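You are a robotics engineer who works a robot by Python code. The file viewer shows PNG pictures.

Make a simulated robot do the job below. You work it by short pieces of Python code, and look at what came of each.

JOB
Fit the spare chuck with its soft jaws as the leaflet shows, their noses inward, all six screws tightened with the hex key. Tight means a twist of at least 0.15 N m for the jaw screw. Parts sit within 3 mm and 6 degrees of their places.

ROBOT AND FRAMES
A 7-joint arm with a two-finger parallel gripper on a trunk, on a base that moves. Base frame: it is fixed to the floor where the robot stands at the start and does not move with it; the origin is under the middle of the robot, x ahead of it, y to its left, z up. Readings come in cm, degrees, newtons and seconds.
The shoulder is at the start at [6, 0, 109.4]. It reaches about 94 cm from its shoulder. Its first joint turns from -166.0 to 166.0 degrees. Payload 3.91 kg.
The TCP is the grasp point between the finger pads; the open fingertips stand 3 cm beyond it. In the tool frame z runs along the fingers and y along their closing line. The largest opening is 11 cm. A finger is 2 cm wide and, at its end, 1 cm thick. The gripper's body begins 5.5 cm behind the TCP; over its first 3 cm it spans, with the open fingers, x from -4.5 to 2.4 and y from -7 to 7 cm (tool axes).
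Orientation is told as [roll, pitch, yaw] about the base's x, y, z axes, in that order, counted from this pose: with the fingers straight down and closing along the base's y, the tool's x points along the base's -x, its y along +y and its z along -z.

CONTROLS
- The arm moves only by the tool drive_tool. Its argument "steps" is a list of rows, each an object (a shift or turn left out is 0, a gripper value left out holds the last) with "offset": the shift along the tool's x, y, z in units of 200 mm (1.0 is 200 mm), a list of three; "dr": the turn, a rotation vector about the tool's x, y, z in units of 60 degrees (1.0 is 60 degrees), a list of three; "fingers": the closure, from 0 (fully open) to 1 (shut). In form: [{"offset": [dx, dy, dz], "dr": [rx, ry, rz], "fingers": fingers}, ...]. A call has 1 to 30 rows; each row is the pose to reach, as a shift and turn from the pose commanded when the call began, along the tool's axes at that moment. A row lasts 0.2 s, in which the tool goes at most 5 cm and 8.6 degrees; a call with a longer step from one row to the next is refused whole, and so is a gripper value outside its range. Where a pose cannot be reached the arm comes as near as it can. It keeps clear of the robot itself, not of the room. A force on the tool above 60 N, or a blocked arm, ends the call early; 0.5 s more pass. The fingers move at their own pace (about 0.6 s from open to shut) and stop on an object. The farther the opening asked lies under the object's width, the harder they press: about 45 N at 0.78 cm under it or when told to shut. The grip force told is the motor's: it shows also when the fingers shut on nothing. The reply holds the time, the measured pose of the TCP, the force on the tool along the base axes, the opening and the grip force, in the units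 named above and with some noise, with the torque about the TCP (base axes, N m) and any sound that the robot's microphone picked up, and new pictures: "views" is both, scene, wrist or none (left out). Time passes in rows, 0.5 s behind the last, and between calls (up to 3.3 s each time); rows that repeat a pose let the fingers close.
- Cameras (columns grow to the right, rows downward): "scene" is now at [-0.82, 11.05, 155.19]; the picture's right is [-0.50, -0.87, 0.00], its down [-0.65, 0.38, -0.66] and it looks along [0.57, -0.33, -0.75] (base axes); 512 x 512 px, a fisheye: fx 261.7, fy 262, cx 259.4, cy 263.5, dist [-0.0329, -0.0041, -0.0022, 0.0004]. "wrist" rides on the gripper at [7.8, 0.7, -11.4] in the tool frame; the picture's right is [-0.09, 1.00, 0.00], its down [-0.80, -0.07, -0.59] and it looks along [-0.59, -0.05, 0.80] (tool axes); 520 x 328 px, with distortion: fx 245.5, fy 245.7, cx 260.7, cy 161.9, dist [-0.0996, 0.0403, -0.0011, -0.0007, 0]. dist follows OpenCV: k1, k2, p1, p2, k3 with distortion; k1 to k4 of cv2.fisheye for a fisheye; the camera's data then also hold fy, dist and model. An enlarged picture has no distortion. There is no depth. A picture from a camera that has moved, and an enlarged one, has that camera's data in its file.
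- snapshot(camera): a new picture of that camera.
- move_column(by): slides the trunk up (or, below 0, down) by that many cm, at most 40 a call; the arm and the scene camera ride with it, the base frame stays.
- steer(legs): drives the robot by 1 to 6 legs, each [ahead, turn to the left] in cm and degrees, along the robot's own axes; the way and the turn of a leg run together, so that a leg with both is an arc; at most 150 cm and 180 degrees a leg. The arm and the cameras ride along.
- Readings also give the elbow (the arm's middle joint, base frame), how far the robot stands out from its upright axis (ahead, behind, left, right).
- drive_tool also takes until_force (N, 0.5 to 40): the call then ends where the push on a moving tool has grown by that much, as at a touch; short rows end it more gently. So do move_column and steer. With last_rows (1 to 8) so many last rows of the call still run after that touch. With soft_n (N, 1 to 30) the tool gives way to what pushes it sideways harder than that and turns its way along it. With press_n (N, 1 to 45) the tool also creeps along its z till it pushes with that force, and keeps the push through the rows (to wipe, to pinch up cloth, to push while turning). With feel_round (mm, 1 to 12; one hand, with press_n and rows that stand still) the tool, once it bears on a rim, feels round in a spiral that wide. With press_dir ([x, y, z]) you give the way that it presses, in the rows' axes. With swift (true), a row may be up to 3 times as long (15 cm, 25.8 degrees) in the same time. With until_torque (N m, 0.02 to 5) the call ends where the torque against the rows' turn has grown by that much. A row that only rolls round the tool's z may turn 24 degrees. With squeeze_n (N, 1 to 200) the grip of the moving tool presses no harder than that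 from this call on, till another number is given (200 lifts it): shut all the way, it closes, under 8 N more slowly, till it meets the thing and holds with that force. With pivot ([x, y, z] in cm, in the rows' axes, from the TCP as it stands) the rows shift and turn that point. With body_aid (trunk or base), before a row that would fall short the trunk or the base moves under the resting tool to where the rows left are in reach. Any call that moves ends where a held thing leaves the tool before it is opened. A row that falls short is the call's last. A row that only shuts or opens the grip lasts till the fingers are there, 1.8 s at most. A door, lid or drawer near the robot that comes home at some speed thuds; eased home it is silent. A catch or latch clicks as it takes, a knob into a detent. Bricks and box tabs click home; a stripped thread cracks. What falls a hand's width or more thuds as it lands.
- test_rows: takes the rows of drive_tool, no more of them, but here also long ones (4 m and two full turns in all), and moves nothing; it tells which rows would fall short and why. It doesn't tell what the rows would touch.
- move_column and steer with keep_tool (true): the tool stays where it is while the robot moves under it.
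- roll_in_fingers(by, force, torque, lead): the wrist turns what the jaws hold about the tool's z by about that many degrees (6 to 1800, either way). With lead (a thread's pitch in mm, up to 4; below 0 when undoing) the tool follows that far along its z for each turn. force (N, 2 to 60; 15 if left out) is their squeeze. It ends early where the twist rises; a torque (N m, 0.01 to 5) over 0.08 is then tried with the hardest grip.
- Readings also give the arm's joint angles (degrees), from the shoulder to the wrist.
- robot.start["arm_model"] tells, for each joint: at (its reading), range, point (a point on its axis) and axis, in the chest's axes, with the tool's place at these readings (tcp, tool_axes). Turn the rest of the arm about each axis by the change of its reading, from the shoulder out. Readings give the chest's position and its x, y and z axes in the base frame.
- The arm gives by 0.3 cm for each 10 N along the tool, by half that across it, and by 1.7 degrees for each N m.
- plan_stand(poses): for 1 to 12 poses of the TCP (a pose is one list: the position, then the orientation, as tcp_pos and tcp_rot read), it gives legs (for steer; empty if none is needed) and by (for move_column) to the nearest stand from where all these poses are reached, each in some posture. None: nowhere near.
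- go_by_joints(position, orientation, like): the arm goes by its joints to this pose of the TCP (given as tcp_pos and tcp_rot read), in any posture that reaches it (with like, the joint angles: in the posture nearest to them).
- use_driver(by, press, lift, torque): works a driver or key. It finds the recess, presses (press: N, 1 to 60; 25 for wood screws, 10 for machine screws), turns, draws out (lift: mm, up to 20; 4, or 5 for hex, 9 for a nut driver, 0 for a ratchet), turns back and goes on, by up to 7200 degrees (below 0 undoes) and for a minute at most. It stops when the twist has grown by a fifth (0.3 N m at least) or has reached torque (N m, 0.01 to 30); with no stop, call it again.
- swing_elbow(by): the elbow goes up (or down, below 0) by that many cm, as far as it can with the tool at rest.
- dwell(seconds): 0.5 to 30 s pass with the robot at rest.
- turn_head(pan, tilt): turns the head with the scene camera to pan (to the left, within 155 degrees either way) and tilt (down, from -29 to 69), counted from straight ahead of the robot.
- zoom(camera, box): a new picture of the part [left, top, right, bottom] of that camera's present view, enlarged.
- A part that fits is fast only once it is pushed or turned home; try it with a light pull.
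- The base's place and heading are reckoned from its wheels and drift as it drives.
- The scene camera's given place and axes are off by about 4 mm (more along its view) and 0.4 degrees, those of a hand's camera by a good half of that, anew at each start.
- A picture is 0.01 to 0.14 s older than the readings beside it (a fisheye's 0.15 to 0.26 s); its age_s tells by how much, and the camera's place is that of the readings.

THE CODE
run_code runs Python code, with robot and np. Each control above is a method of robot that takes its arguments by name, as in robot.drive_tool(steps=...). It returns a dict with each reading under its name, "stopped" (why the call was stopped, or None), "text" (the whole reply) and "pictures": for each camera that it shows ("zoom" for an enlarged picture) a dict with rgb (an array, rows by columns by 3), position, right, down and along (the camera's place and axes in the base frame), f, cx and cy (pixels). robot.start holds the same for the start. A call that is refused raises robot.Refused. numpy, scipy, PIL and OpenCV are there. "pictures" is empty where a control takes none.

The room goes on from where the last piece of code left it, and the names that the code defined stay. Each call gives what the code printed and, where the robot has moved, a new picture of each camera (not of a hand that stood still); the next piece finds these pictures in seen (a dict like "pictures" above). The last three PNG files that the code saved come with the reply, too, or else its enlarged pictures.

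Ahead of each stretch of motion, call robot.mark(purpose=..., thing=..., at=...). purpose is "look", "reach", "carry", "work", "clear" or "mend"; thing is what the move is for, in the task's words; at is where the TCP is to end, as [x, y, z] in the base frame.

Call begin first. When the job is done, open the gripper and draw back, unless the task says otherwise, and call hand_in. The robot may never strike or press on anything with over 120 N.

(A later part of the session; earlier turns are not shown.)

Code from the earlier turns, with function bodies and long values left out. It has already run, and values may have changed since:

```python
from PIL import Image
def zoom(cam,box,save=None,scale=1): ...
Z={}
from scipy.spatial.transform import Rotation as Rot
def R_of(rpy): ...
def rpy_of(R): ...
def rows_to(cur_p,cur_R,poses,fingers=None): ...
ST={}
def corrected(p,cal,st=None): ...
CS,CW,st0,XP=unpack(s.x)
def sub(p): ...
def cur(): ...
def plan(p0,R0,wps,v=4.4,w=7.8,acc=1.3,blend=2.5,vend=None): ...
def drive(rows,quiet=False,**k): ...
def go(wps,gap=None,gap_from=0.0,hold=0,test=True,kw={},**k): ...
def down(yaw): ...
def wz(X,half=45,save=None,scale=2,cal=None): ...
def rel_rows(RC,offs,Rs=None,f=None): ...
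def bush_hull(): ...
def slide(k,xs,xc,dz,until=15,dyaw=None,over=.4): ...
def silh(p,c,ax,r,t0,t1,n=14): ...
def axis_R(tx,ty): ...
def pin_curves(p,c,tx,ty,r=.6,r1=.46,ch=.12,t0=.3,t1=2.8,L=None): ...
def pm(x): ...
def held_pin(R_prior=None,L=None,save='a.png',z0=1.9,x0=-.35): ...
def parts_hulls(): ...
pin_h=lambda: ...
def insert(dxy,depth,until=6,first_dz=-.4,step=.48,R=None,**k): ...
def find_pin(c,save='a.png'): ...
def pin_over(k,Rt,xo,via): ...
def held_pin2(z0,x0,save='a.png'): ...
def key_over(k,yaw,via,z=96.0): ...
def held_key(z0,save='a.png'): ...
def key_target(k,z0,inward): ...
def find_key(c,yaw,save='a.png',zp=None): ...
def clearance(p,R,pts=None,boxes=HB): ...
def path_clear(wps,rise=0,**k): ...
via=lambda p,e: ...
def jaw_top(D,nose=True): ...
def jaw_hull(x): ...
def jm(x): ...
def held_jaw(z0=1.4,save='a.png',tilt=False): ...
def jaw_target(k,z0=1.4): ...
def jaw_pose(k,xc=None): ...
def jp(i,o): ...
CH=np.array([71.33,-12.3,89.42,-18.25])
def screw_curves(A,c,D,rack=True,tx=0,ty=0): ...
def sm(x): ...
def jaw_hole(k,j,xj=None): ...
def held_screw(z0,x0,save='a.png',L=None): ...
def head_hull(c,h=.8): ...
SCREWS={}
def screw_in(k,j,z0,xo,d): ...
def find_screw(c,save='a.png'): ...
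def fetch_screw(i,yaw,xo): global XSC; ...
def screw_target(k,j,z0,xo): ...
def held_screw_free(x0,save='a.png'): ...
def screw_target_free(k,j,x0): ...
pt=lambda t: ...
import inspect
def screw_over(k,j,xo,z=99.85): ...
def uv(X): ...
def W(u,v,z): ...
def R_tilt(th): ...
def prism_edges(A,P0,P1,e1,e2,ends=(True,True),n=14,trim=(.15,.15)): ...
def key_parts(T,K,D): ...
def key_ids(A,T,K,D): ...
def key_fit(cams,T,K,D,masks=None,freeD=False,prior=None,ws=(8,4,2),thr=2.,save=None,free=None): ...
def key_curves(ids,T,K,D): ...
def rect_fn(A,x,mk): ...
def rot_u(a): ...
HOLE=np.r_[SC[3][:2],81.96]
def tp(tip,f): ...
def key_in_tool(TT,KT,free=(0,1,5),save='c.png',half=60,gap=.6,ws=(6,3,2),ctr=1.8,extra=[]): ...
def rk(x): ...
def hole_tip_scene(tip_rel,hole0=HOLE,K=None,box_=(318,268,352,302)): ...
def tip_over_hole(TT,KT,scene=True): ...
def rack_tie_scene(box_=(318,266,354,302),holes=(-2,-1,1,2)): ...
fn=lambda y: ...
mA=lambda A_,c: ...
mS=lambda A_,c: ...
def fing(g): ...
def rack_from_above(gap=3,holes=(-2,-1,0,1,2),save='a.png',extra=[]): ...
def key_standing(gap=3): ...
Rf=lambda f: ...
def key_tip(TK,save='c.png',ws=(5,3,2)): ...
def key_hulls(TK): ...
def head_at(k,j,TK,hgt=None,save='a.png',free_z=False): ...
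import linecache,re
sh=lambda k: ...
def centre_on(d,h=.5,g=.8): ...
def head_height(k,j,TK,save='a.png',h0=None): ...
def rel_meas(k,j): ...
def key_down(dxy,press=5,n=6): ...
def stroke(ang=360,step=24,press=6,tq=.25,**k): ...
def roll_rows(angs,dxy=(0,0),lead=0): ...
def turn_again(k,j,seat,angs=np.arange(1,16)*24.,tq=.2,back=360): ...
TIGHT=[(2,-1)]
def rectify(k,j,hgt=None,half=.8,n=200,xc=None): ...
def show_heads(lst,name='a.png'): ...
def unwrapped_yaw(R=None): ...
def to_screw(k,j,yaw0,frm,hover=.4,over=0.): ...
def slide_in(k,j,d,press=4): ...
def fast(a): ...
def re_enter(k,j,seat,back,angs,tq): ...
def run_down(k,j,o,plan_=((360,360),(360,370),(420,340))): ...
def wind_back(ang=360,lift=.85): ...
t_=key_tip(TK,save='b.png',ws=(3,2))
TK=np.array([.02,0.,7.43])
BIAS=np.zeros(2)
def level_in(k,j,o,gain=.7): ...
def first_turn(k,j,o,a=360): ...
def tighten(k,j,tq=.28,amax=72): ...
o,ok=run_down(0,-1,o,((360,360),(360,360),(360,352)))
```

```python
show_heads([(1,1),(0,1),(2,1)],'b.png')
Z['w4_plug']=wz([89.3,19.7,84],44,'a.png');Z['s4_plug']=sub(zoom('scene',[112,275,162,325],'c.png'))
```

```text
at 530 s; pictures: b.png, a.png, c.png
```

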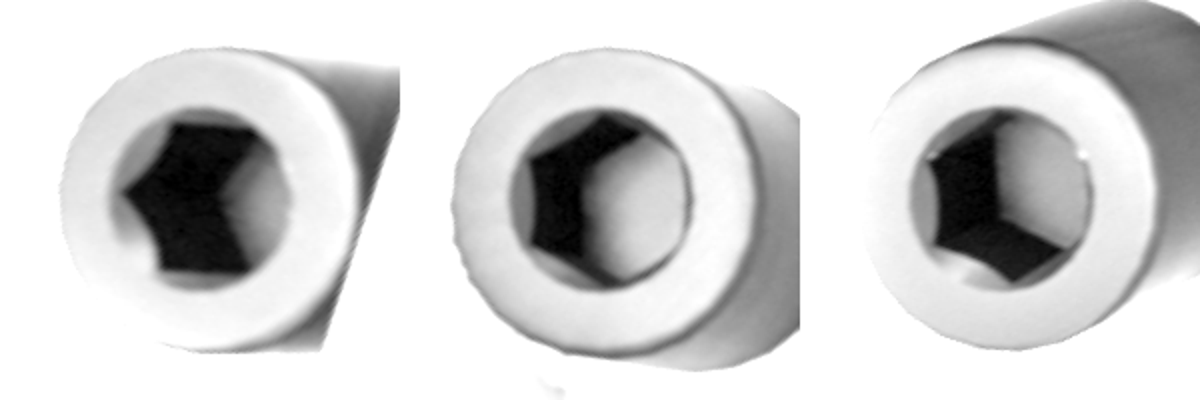

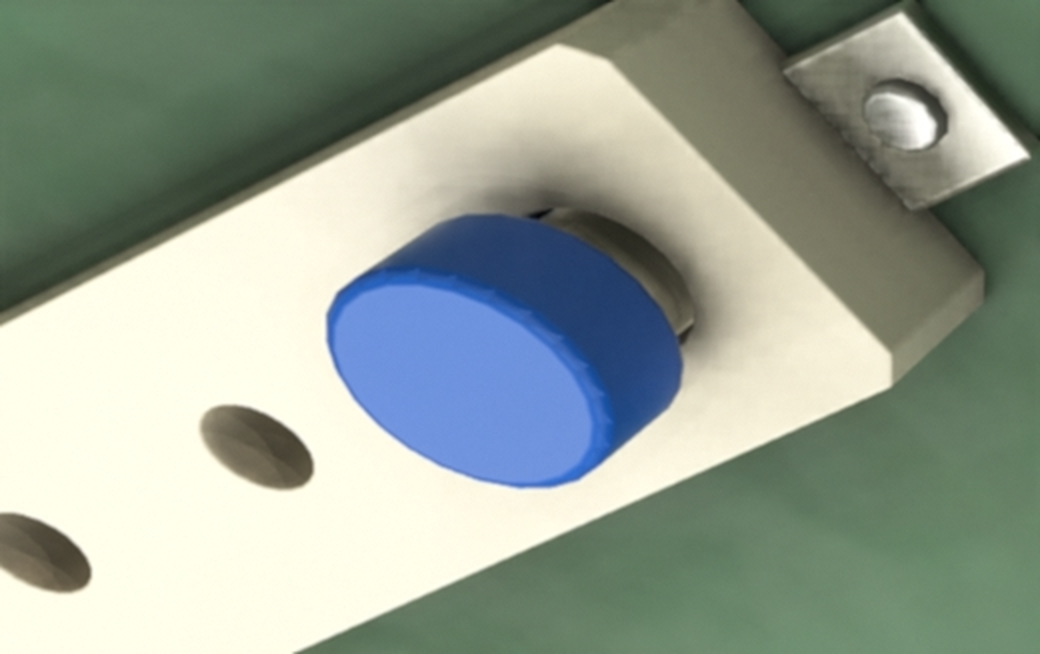

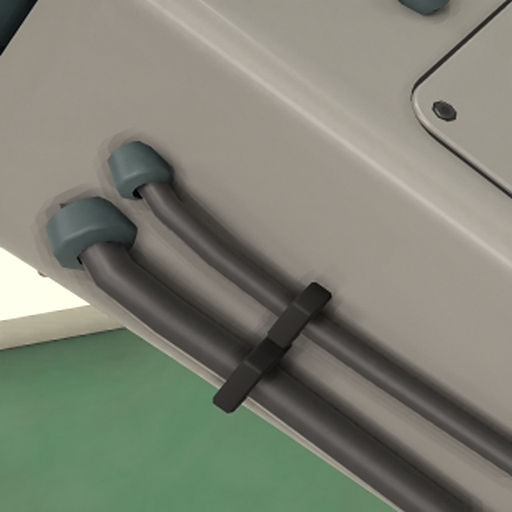

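```python
src=inspect.getsource(to_screw).replace('SCREWS[(k,j)]=1.5','SCREWS[(k,j)]=1.47').replace('/23.5))+1','/23.5))+1')
linecache.cache['to_screw_src']=(len(src),None,src.splitlines(True),'to_screw_src');exec(compile(src,'to_screw_src','exec'))
print(unwrapped_yaw())
o=to_screw(1,1,176,(0,-1),over=.6)
```

```text
-216.2713396318481
tip over jaw 0.57 head by size 0.90 by axis 0.69 head-tip (tool) [-0.04  0.01 -0.38] axis-tip [-0.14 -0.05] rot [ -0.17   0.17 143.73]
t 535.0 p [67.25, -11.12, 102.4] [-0.1, 0.2, 175.9] F [-0.2, -0.1, -0.8] T [0.01, -0.01, 0.03] gap 0.55 45.0 q [29.8, 22.4, 25.7, 125.0, -16.3, 35.5, -168.6] ["joints allow a turn about the tool's z of: [360.0, -50.0]"]
tip over jaw 1.88 head by size 1.32 by axis 1.46 head-tip (tool) [-0.06 -0.06  0.41] axis-tip [-0.05 -0.15] rot [ -0.14   0.07 175.8 ]
at 535 s; pictures: scene, wrist, a.png
```

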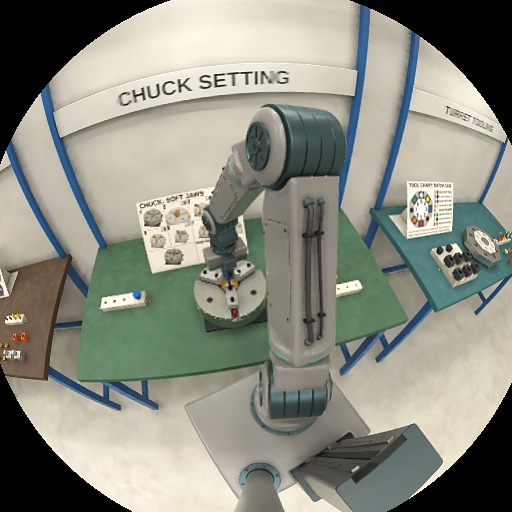

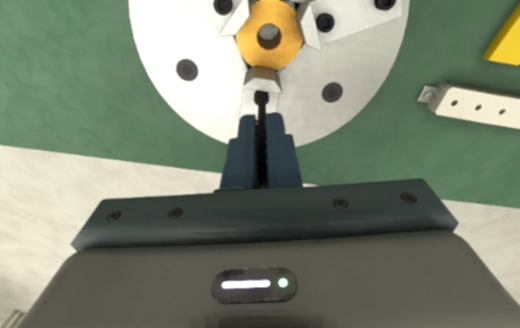

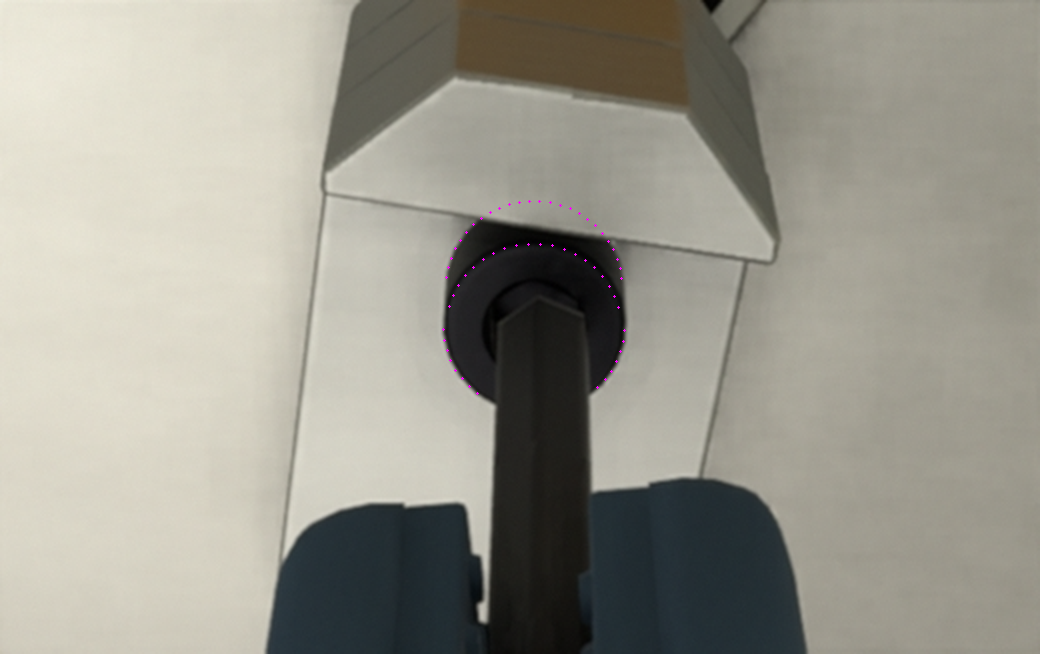

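```python
TK=np.array([.03,0.,7.52]);o=rel_meas(1,1)
o,ok=first_turn(1,1,o)
```

```text
tip over jaw 1.79 head by size 1.32 by axis 1.46 head-tip (tool) [-0.07 -0.06  0.32] axis-tip [-0.06 -0.15] rot [ -0.14   0.07 175.8 ]
level [-0. -0.  0.] slide [-0.05 -0.04]
t 536.4 p [67.1, -11.02, 101.7] [0.0, 0.2, 176.0] F [-0.3, -0.7, 0.0] T [0.0, -0.02, -0.03] gap 0.55 45.4 q [29.1, 23.3, 25.1, 125.4, -17.2, 34.3, -167.8] ['mean force: [0.23, -0.09, -0.47]', "joints allow a turn about the tool's z of: [360.0, -50.0]"]
tip over jaw 1.02 head by size 1.36 by axis 1.49 head-tip (tool) [-0.04  0.01 -0.45] axis-tip [-0.03 -0.09] rot [ -0.1    0.2  175.84]
t 540.5 p [67.17, -11.08, 101.51] [0.1, 0.5, 175.9] F [0.3, 0.7, 5.4] T [0.01, 0.01, 0.03] gap 0.55 45.0 q [-40.5, 35.4, -59.0, 125.6, 45.9, 43.9, 134.4] ["joints allow a turn about the tool's z of: [60.0, -360.0]"]
tip over jaw 0.87 head by size 1.66 by axis 1.27 head-tip (tool) [ 0.05  0.01 -0.59] axis-tip [-0.03 -0.1 ] rot [ -0.15   0.4  175.89]
sank 0.14904211971500558
at 540 s; pictures: scene, wrist, a.png
```

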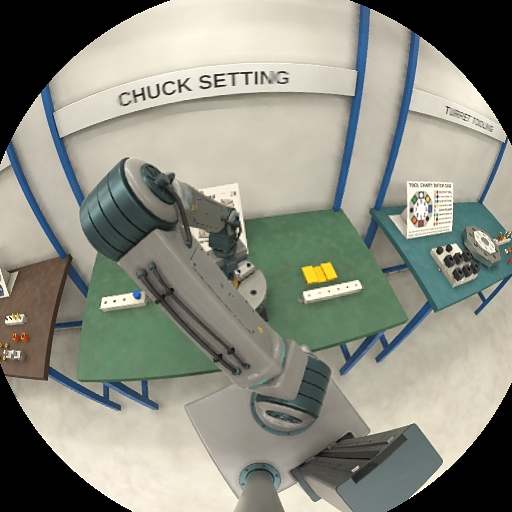

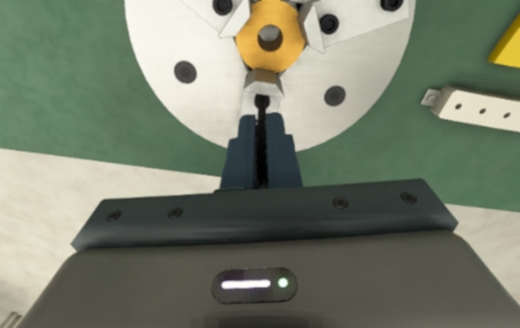

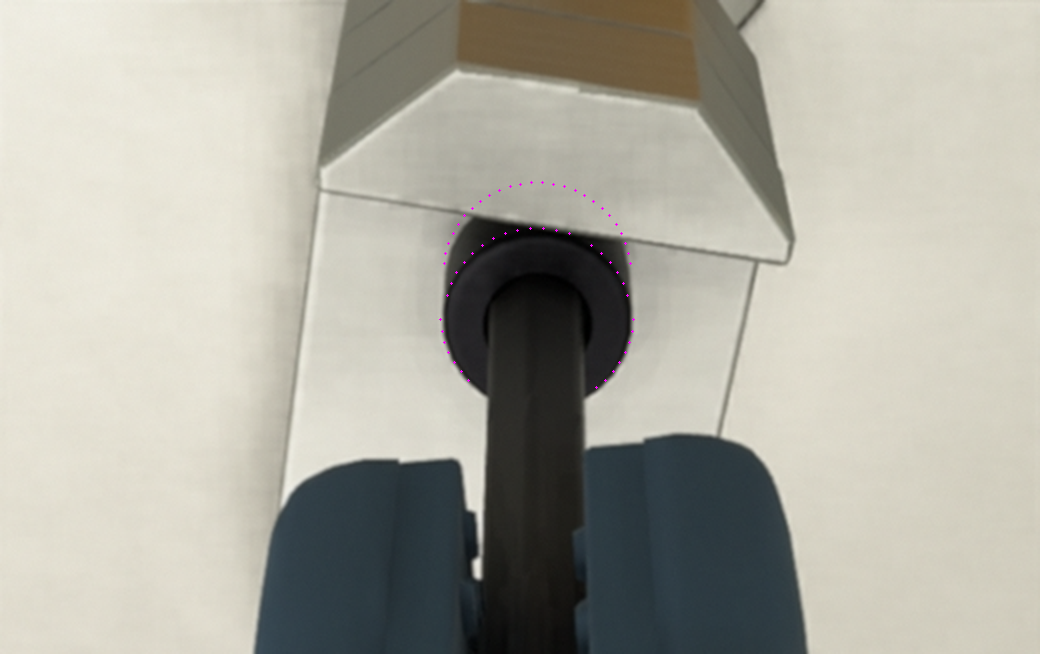

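```python
o,ok=run_down(1,1,o,((360,360),(360,360),(360,352)))
if ok: print(tighten(1,1))
show_heads([(1,-1)],'b.png')
```

```text
t 544.4 p [67.12, -10.93, 102.25] [-0.4, 0.3, 176.1] F [-0.9, 0.5, 0.1] T [0.01, 0.03, 0.01] gap 0.55 45.6 q [31.5, 22.9, 27.7, 125.3, -17.7, 35.2, -167.4] ["joints allow a turn about the tool's z of: [360.0, -50.0]"]
tip over jaw 1.62 head by size 1.22 by axis 1.35 head-tip (tool) [-0.    0.05  0.29] axis-tip [ 0.01 -0.02] rot [ -0.4    0.17 176.05]
slide [0.05 0.08] (by head [-0.    0.05] )
t 549.4 p [67.11, -11.03, 101.41] [-0.2, 0.3, 176.1] F [-0.4, 0.7, 6.4] T [0.05, 0.0, 0.02] gap 0.55 45.4 q [-39.3, 34.7, -57.4, 125.6, 45.0, 43.2, 134.9] ["joints allow a turn about the tool's z of: [60.0, -360.0]"]
tip over jaw 0.76 head by size 1.18 by axis 1.20 head-tip (tool) [ 0.01 -0.   -0.57] axis-tip [-0.04 -0.07] rot [ -0.24   0.23 175.95]
t 553.3 p [67.12, -11.17, 102.03] [0.0, 0.2, 176.0] F [0.1, -1.4, 0.3] T [0.0, -0.01, 0.02] gap 0.55 45.2 q [34.3, 23.7, 31.1, 125.2, -20.7, 35.8, -164.7] ["joints allow a turn about the tool's z of: [360.0, -50.0]"]
tip over jaw 1.48 head by size 1.26 by axis 1.19 head-tip (tool) [-0.04 -0.01  0.27] axis-tip [-0.04 -0.16] rot [ -0.18   0.1  175.96]
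slide [-0.   -0.09] (by head [-0.04 -0.01] )
t 558.4 p [67.1, -11.1, 101.28] [0.0, 0.3, 175.4] F [-0.2, -1.1, 4.7] T [-0.07, 0.08, 0.02] gap 0.55 45.0 q [-37.9, 33.6, -55.3, 125.5, 42.9, 42.0, 137.6] ["joints allow a turn about the tool's z of: [50.0, -360.0]"]
tip over jaw 0.65 head by size 0.99 by axis 1.13 head-tip (tool) [ 0.01 -0.   -0.56] axis-tip [-0.02 -0.13] rot [ -0.01   0.28 175.37]
t 562.3 p [67.26, -11.04, 102.16] [-0.1, 0.0, 175.7] F [0.0, 0.2, -0.2] T [0.01, 0.0, 0.01] gap 0.55 45.4 q [33.7, 23.9, 30.6, 124.9, -20.5, 35.9, -164.5] ["joints allow a turn about the tool's z of: [360.0, -50.0]"]
tip over jaw 1.36 head by size 0.96 by axis 1.04 head-tip (tool) [-0.1   0.04  0.26] axis-tip [-0.12 -0.04] rot [ -0.13  -0.03 175.76]
slide [-0.1   0.09] (by head [-0.1   0.04] )
t 567.3 p [67.16, -11.03, 101.2] [0.0, 0.5, -176.1] F [-0.1, 0.7, 2.6] T [0.03, 0.02, 0.04] gap 0.55 44.8 q [-36.7, 32.8, -53.6, 125.7, 41.9, 41.1, 129.9] ["joints allow a turn about the tool's z of: [60.0, -360.0]"]
tip over jaw 0.54 head by size 0.84 by axis 0.95 head-tip (tool) [ 0.01 -0.01 -0.56] axis-tip [-0.05 -0.12] rot [  -0.13    0.32 -176.12]
room 70.0
t 572.0 p [67.16, -11.04, 101.2] [-0.4, 0.4, 157.3] F [-0.4, -0.6, 0.4] T [0.01, -0.03, 0.07] gap 0.54 45.0 q [-40.6, 36.1, -59.4, 125.7, 47.2, 44.2, 151.8] ["joints allow a turn about the tool's z of: [40.0, -360.0]", 'stopped in row 13: the torque grew by the amount asked; the commanded pose is now the measured one']
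slow turn 26.7
tip over jaw 0.53 head by size 0.79 by axis 0.88 head-tip (tool) [-0.04  0.01 -0.47] axis-tip [-0.08 -0.15] rot [ -0.41   0.34 157.23]
True
at 572 s; pictures: scene, wrist, a.png, b.png
```

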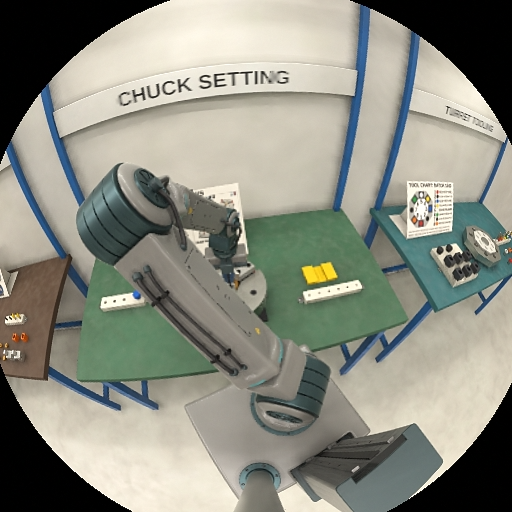

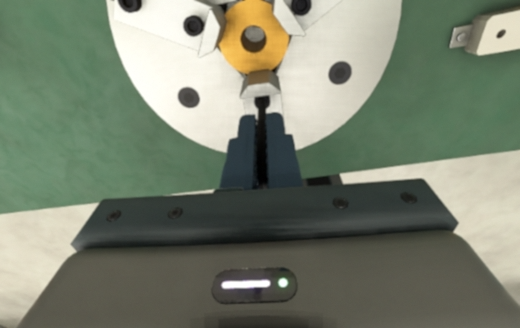

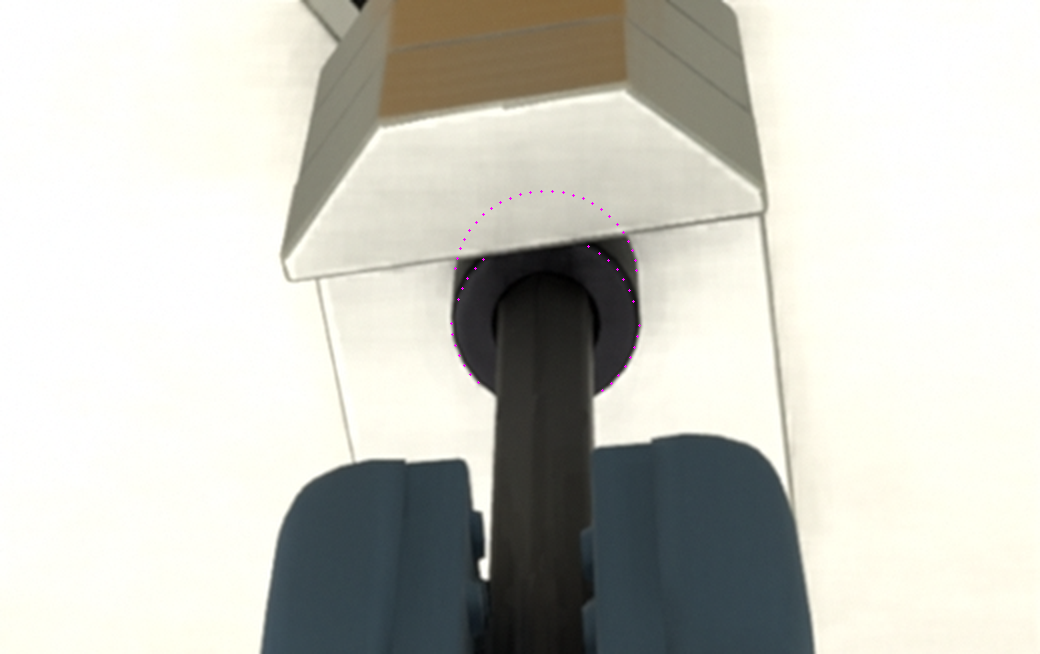

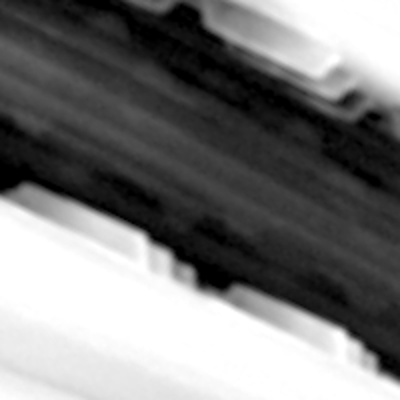

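```python
o=to_screw(1,-1,165,(1,1),hover=.85)
show_heads([(1,-1)],'b.png')
zs=[zoom('scene',[226,294,242,310]) for _ in range(6)];S=corrected(sub(zs[0]),CS);G=np.mean([q['rgb'].astype(float) for q in zs],0)
Image.fromarray(np.clip((G/70)**.7*255,0,255).astype('uint8')).resize((1024,1024),Image.BICUBIC).save('c.png')
```

```text
tip over jaw 0.53 head by size 0.82 by axis 0.87 head-tip (tool) [-0.05  0.01 -0.42] axis-tip [-0.08 -0.15] rot [ -0.41   0.34 157.23]
t 576.4 p [62.9, -9.62, 103.03] [-0.2, 0.4, 165.0] F [0.1, 0.1, 0.3] T [0.01, 0.01, 0.0] gap 0.53 44.3 q [24.8, 15.8, 20.4, 133.0, -10.1, 32.1, -161.8] ["joints allow a turn about the tool's z of: [360.0, -60.0]"]
tip over jaw 2.33 head by size 1.36 by axis 1.43 head-tip (tool) [-0.02 -0.02  0.86] axis-tip [-0.03 -0.1 ] rot [ -0.16   0.38 164.84]
at 576 s; pictures: scene, wrist, a.png, b.png, c.png
```

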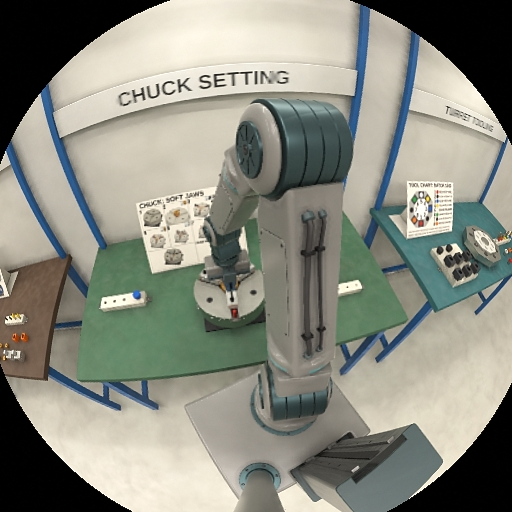

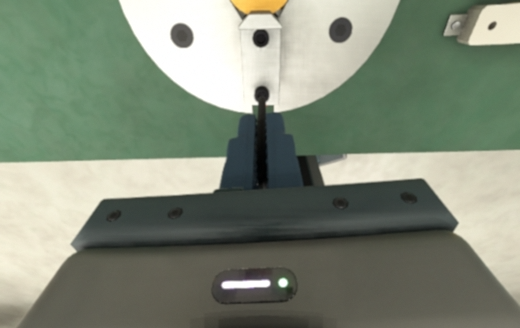

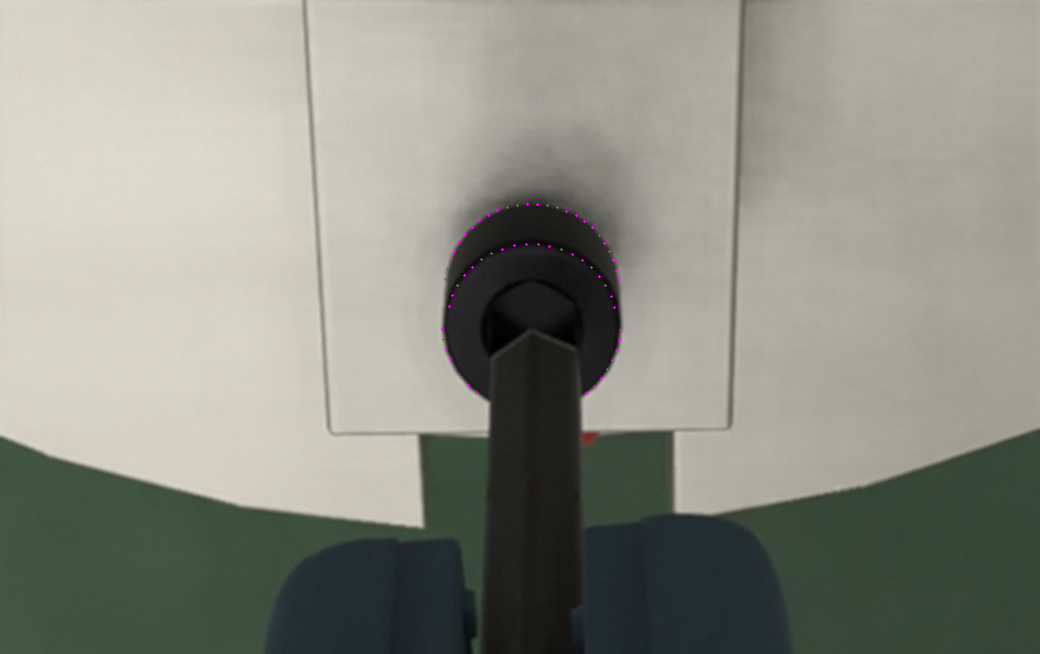

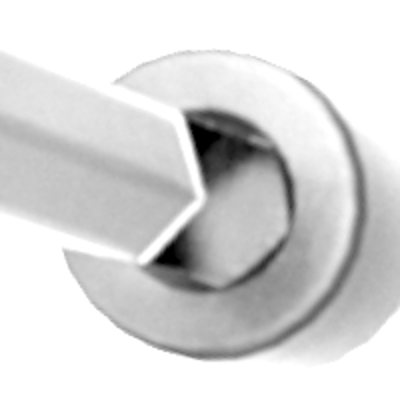

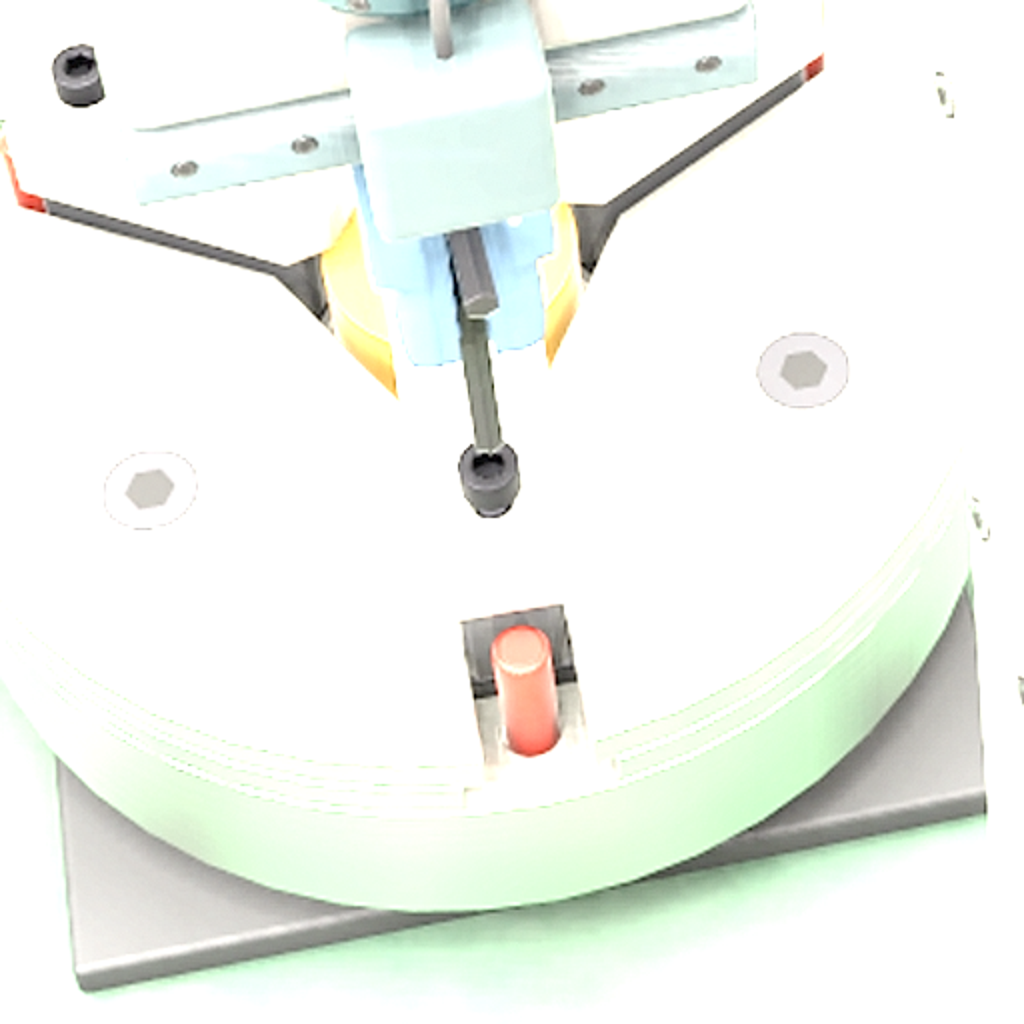

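```python
def level_in(k,j,o,gain=.7,n=7):
    d=o['d'][:2]-BIAS;d=d*gain*(np.hypot(*d)>.03)
    rows=[dict(offset=[d[0]*f/20,d[1]*f/20,0],dr=[0,0,1.5*f/60]) for f in np.minimum(np.arange(1,n+1)/2,1)]
    drive(rows,press_n=5);return rel_meas(k,j)
o,ok=first_turn(1,-1,o)
```

```text
t 578.2 p [62.99, -9.54, 101.99] [-0.2, 0.6, 163.5] F [1.2, 0.4, 0.0] T [0.01, 0.0, 0.03] gap 0.53 45.1 q [23.9, 17.3, 19.5, 133.3, -11.1, 30.3, -159.4] ['mean force: [0.16, 0.22, 0.02]', "joints allow a turn about the tool's z of: [360.0, -60.0]"]
tip over jaw 1.28 head by size 1.36 by axis 1.43 head-tip (tool) [-0.04  0.   -0.19] axis-tip [-0.06 -0.08] rot [ -0.23   0.45 163.43]
on the rim; slide [-0.12  0.  ]
t 579.6 p [62.96, -9.6, 101.8] [-0.2, 0.8, 163.3] F [2.0, -1.3, 2.4] T [-0.01, -0.15, -0.01] gap 0.53 44.5 q [23.6, 17.4, 19.2, 133.7, -11.5, 29.4, -158.9] ['mean force: [2.03, -0.09, 1.92]', "joints allow a turn about the tool's z of: [360.0, -60.0]"]
tip over jaw 1.04 head by size 1.39 by axis 1.47 head-tip (tool) [-0.04 -0.   -0.43] axis-tip [-0.04 -0.11] rot [ -0.23   0.68 163.34]
t 583.8 p [63.0, -9.57, 101.55] [-0.4, 0.8, 163.3] F [2.6, 1.3, 7.1] T [0.13, -0.13, 0.01] gap 0.53 45.0 q [-46.9, 31.0, -62.8, 133.7, 46.3, 39.8, 145.8] ["joints allow a turn about the tool's z of: [50.0, -360.0]"]
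tip over jaw 0.91 head by size 1.26 by axis 1.35 head-tip (tool) [ 0.01  0.   -0.56] axis-tip [-0.04 -0.13] rot [ -0.5    0.71 163.38]
sank 0.12909600805430443
at 584 s; pictures: scene, wrist, a.png
```

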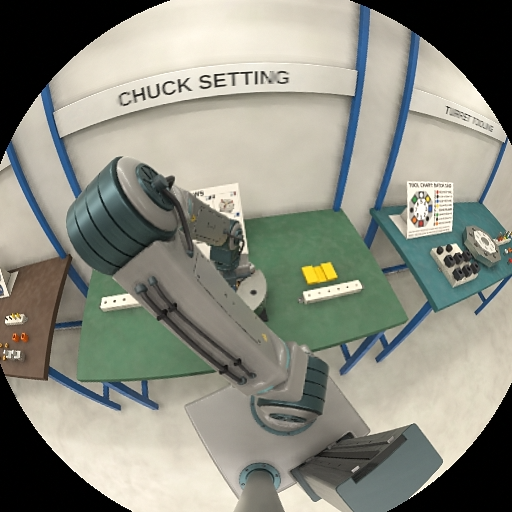

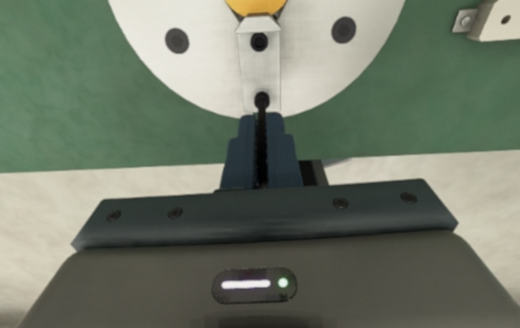

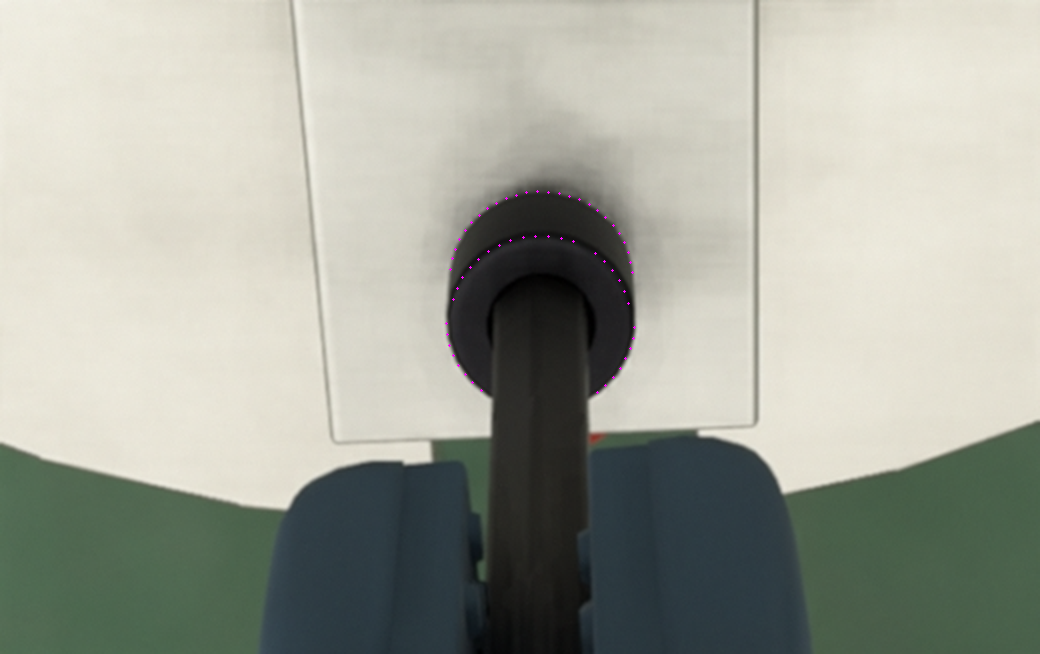

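```python
o,ok=run_down(1,-1,o,((360,360),(360,360),(360,352)))
if ok: print(tighten(1,-1))
print(TIGHT)
```

```text
t 587.7 p [63.08, -9.66, 102.33] [-0.3, 0.3, 163.6] F [-0.4, -0.3, -0.7] T [-0.05, 0.01, 0.01] gap 0.53 45.0 q [24.4, 16.9, 19.9, 133.1, -10.5, 31.1, -160.2] ["joints allow a turn about the tool's z of: [360.0, -60.0]"]
tip over jaw 1.60 head by size 1.59 by axis 1.32 head-tip (tool) [ 0.   -0.04  0.24] axis-tip [-0.01 -0.16] rot [ -0.32   0.23 163.58]
slide [ 0.03 -0.03] (by head [ 0.   -0.04] )
t 592.9 p [63.06, -9.6, 101.49] [-0.5, 0.5, 163.2] F [0.0, 0.7, 4.0] T [0.05, -0.01, 0.02] gap 0.53 45.4 q [-46.5, 31.4, -62.5, 133.5, 46.6, 40.2, 145.7] ["joints allow a turn about the tool's z of: [50.0, -360.0]"]
tip over jaw 0.80 head by size 1.43 by axis 1.19 head-tip (tool) [ 0.04  0.   -0.57] axis-tip [-0.02 -0.13] rot [ -0.45   0.4  163.23]
t 596.8 p [62.92, -9.71, 102.17] [-0.6, 0.6, 163.4] F [-0.1, 1.0, 0.7] T [0.02, 0.0, -0.03] gap 0.53 44.9 q [24.6, 16.8, 19.8, 133.5, -10.3, 30.4, -160.4] ["joints allow a turn about the tool's z of: [360.0, -60.0]"]
tip over jaw 1.55 head by size 1.13 by axis 1.26 head-tip (tool) [-0.02 -0.02  0.31] axis-tip [-0.01 -0.14] rot [ -0.58   0.56 163.44]
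slide [ 0.01 -0.01] (by head [-0.02 -0.02] )
t 601.9 p [62.86, -9.62, 101.34] [-0.3, 0.5, 163.7] F [0.0, -0.1, 6.4] T [0.03, 0.02, -0.01] gap 0.53 45.5 q [-46.9, 32.1, -63.0, 133.6, 47.5, 40.4, 144.5] ["joints allow a turn about the tool's z of: [50.0, -360.0]"]
tip over jaw 0.68 head by size 1.02 by axis 1.20 head-tip (tool) [ 0.02 -0.   -0.57] axis-tip [-0.   -0.11] rot [ -0.29   0.54 163.71]
t 605.7 p [62.78, -9.66, 102.07] [-0.5, 0.5, 163.6] F [0.0, 0.1, 0.2] T [-0.03, 0.0, -0.01] gap 0.53 44.7 q [24.4, 16.9, 19.8, 133.4, -10.4, 30.5, -160.4] ["joints allow a turn about the tool's z of: [360.0, -60.0]"]
tip over jaw 1.47 head by size 1.00 by axis 1.20 head-tip (tool) [ 0.01 -0.02  0.34] axis-tip [ 0.05 -0.15] rot [ -0.5    0.36 163.51]
slide [ 0.05 -0.04] (by head [ 0.01 -0.02] )
t 610.6 p [62.91, -9.63, 101.23] [-0.1, 0.5, 171.3] F [-0.5, 0.2, 2.7] T [-0.02, 0.06, 0.02] gap 0.53 44.9 q [-46.0, 31.0, -61.5, 133.7, 46.0, 39.3, 138.4] ["joints allow a turn about the tool's z of: [50.0, -360.0]"]
tip over jaw 0.57 head by size 0.86 by axis 1.14 head-tip (tool) [ 0.02 -0.01 -0.56] axis-tip [ 0.02 -0.08] rot [ -0.14   0.58 171.28]
room 65.0
t 615.3 p [62.95, -9.59, 101.23] [-0.2, 0.5, 142.8] F [-1.1, 0.1, 0.5] T [0.04, 0.04, 0.06] gap 0.54 45.1 q [-50.1, 35.6, -67.4, 133.7, 51.8, 43.3, 161.9] ["joints allow a turn about the tool's z of: [20.0, -360.0]", 'stopped in row 14: the torque grew by the amount asked; the commanded pose is now the measured one']
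slow turn 28.5
tip over jaw 0.56 head by size 0.86 by axis 1.01 head-tip (tool) [-0.04  0.02 -0.46] axis-tip [-0.04 -0.11] rot [ -0.48   0.43 142.73]
True
[(2, -1), (2, 1), (0, 1), (0, -1), (1, 1), (1, -1)]
at 615 s; pictures: scene, wrist, a.png
```

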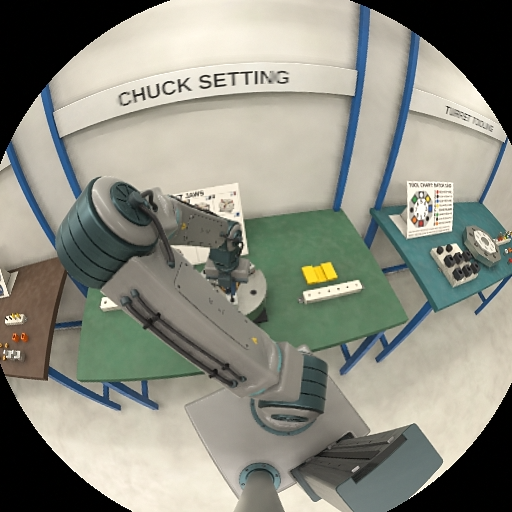

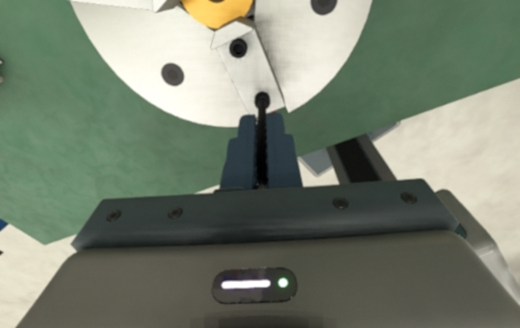

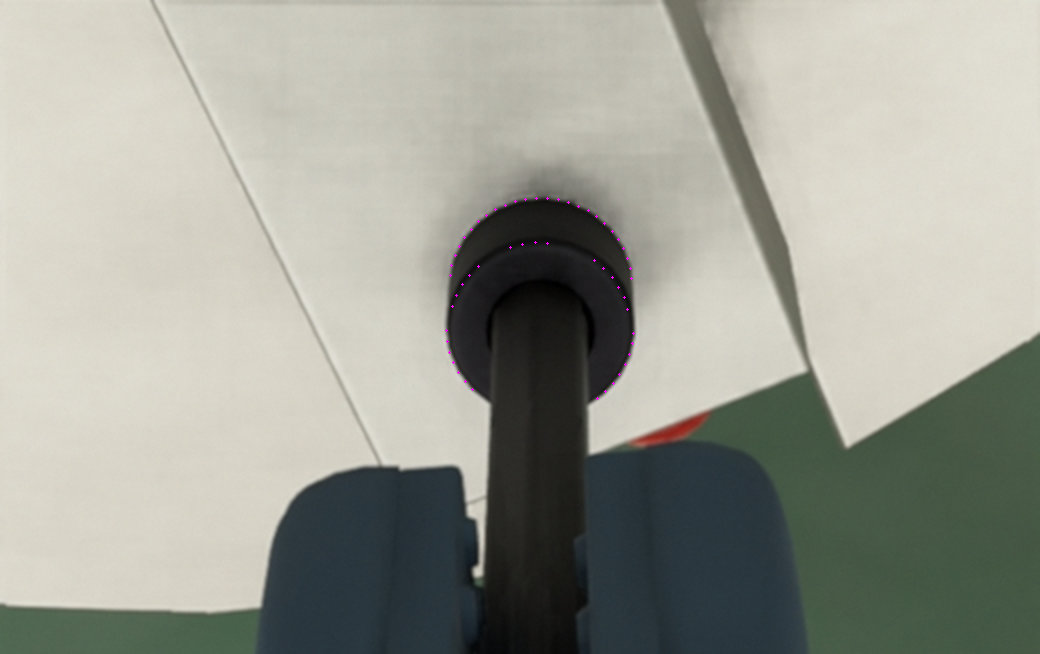

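```python
p,R=cur();y=unwrapped_yaw(R);print(y)
e=HOLE+W(.2,-.05,0)+[0,0,.7+TK[2]]
Y=lambda f:down(y+(-18.2-y)*f)
wp=[(p+[0,0,2.6],R),(np.r_[(p*.8+e*.2)[:2],104.5],Y(.25)),(np.r_[(p*.45+e*.55)[:2],101.5],Y(.58)),(np.r_[(p*.1+e*.9)[:2],95.5],Y(.92)),(e+[0,0,1.6],Y(1)),(e,Y(1))]
poses,u=plan(p,R,wp,blend=1.5,w=8.3);print(len(poses),np.round([a+b@TK for a,b in poses[:12]],1))
print(np.round([(np.hypot(*((a+b@TK)[:2]-CH[:2])),(a+b@TK)[2]) for a,b in poses[::2]],1).tolist())
```

```text
-217.2669627536752
29 [[ 63.   -9.4  94.7]
 [ 63.   -9.7  96.5]
 [ 62.7 -10.6  96.6]
 [ 62.4 -11.9  96.7]
 [ 62.1 -13.2  96.7]
 [ 61.8 -14.5  96.8]
 [ 61.5 -15.8  96.9]
 [ 61.2 -17.1  97. ]
 [ 60.8 -18.7  96.7]
 [ 60.4 -20.4  96.3]
 [ 60.1 -22.2  95.9]
 [ 59.7 -23.9  95.5]]
[[8.8, 94.7], [8.8, 96.6], [9.2, 96.7], [10.4, 96.9], [12.3, 96.7], [15.0, 95.9], [17.9, 95.2], [21.1, 94.4], [24.3, 93.4], [27.5, 92.0], [30.7, 90.5], [34.0, 89.1], [37.4, 87.1], [40.0, 84.6], [40.4, 82.7]]
at 615 s; pictures: none, as the robot has not moved
```

```python
_rows_to=rows_to
def rows_to(cur_p,cur_R,poses,fingers=None):
    rows=_rows_to(cur_p,cur_R,poses,fingers);prev=np.zeros(3)
    for q in rows:
        v=np.array(q['dr']);n=np.linalg.norm(v)
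        if n>2:
            alt=v/n*(n-6)
            if np.linalg.norm(alt-prev)<np.linalg.norm(v-prev): v=alt
        q['dr']=v.tolist();prev=v
    return rows
robot.mark(purpose='carry',thing='hex key',at=(e-[0,0,2.4]).round(1).tolist())
r=go(wp,blend=1.5,w=8.3,hold=1)
def over_hole():
    global TK
    TK=key_tip(TK,save='b.png',ws=(3,2));p,R=cur()
    hh,yw=rack_from_above(.55,extra=key_hulls(TK));d=hh-(p+R@TK);print('TK',TK,'hole-tip',d,R.T@d,rpy_of(R));return d
d=over_hole()
```

```text
t 621.5 p [53.96, -49.08, 90.04] [0.0, -0.4, -18.4] F [-0.3, -0.5, 0.2] T [0.02, -0.03, 0.03] gap 0.56 44.9 q [51.3, 46.5, -9.6, 104.0, 14.2, 30.3, -52.1] ["joints allow a turn about the tool's z of: [260.0, -180.0]"]
fit [-0.033, 0.008, -0.262] sd [0.003, 0.004, 0.155] n 44 44 med 0.06
fit [66.728, -29.583, 82.03, -0.018] sd [0.006, 0.003, 0.013, 0.038] n 132 132 med 0.23
TK [-0.03  0.01  7.52] hole-tip [-0.15  0.33 -0.61] [0.26 0.27 0.6 ] [ -0.21  -0.47 -18.39]
at 622 s; pictures: scene, wrist, b.png, a.png
```

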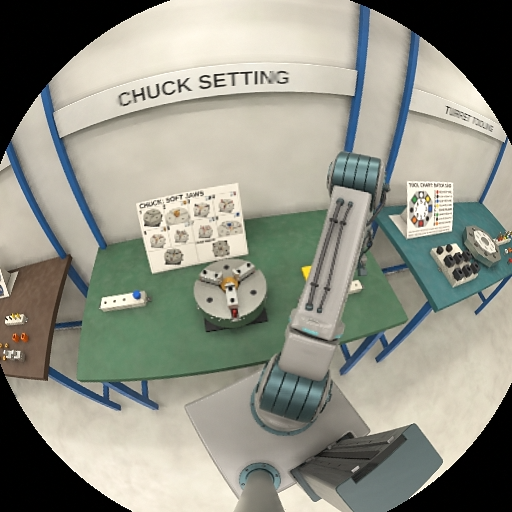

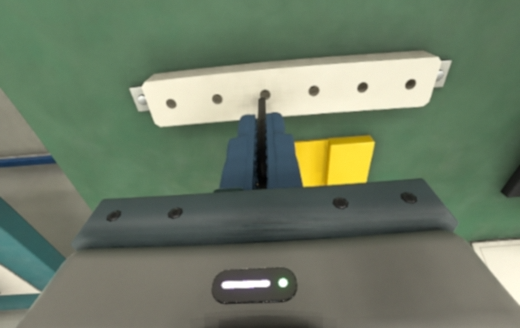

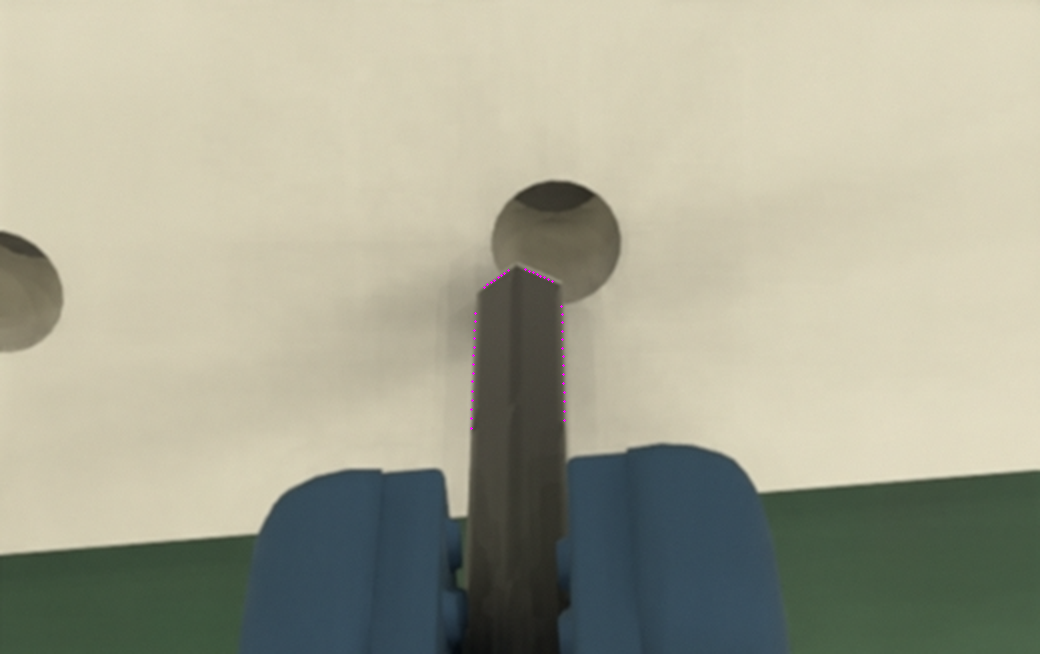

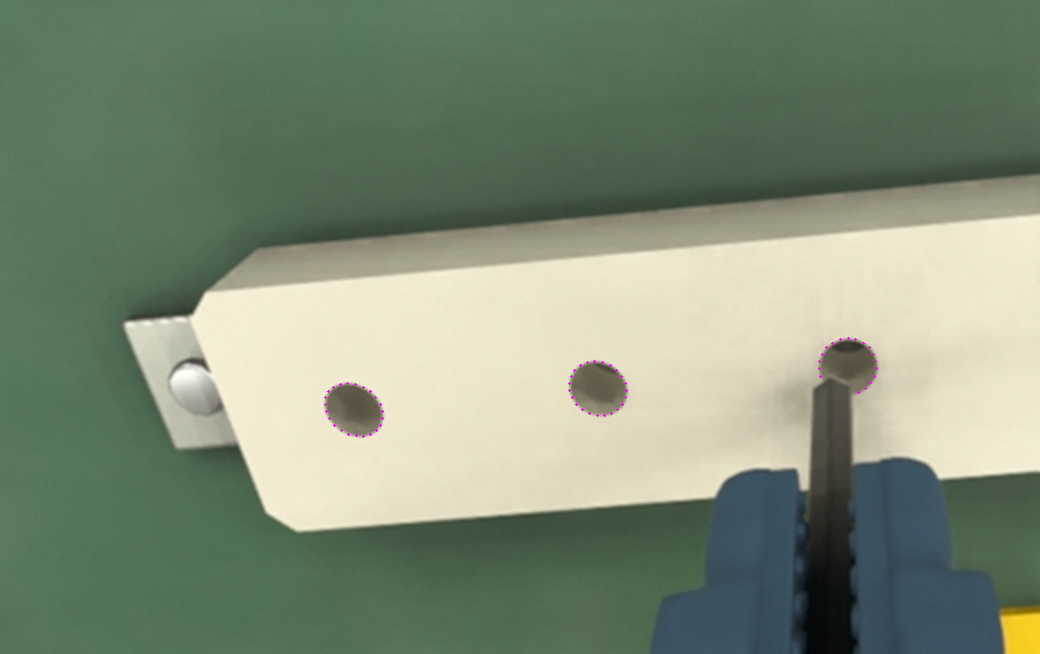

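```python
centre_on(d,h=.3,g=.8);d=over_hole()
if np.hypot(d[0],d[1])<.16:
    r=insert(d[:2]*.6,-d[2]+1.7+.35,until=4,first_dz=-.05,step=.4)
    p,R=cur();hh,yw=rack_from_above(.55,extra=key_hulls(TK));print('depth',hh-(p+R@TK))
```

```text
t 622.4 p [53.93, -48.81, 89.76] [0.0, -0.4, -18.5] F [0.0, 0.3, -0.2] T [0.0, 0.02, 0.0] gap 0.56 45.2 q [51.4, 46.5, -9.5, 104.7, 14.3, 29.6, -52.2] ["joints allow a turn about the tool's z of: [260.0, -180.0]"]
fit [0.166, -0.027, 1.311] sd [0.007, 0.01, 0.376] n 37 44 med 0.6
fit [66.625, -29.401, 81.896, 0.073] sd [0.006, 0.004, 0.013, 0.039] n 112 112 med 0.23
TK [ 0.17 -0.03  7.52] hole-tip [ 0.24  0.02 -0.32] [-0.22  0.1   0.33] [ -0.18  -0.36 -18.34]
at 622 s; pictures: scene, wrist, b.png, a.png
```

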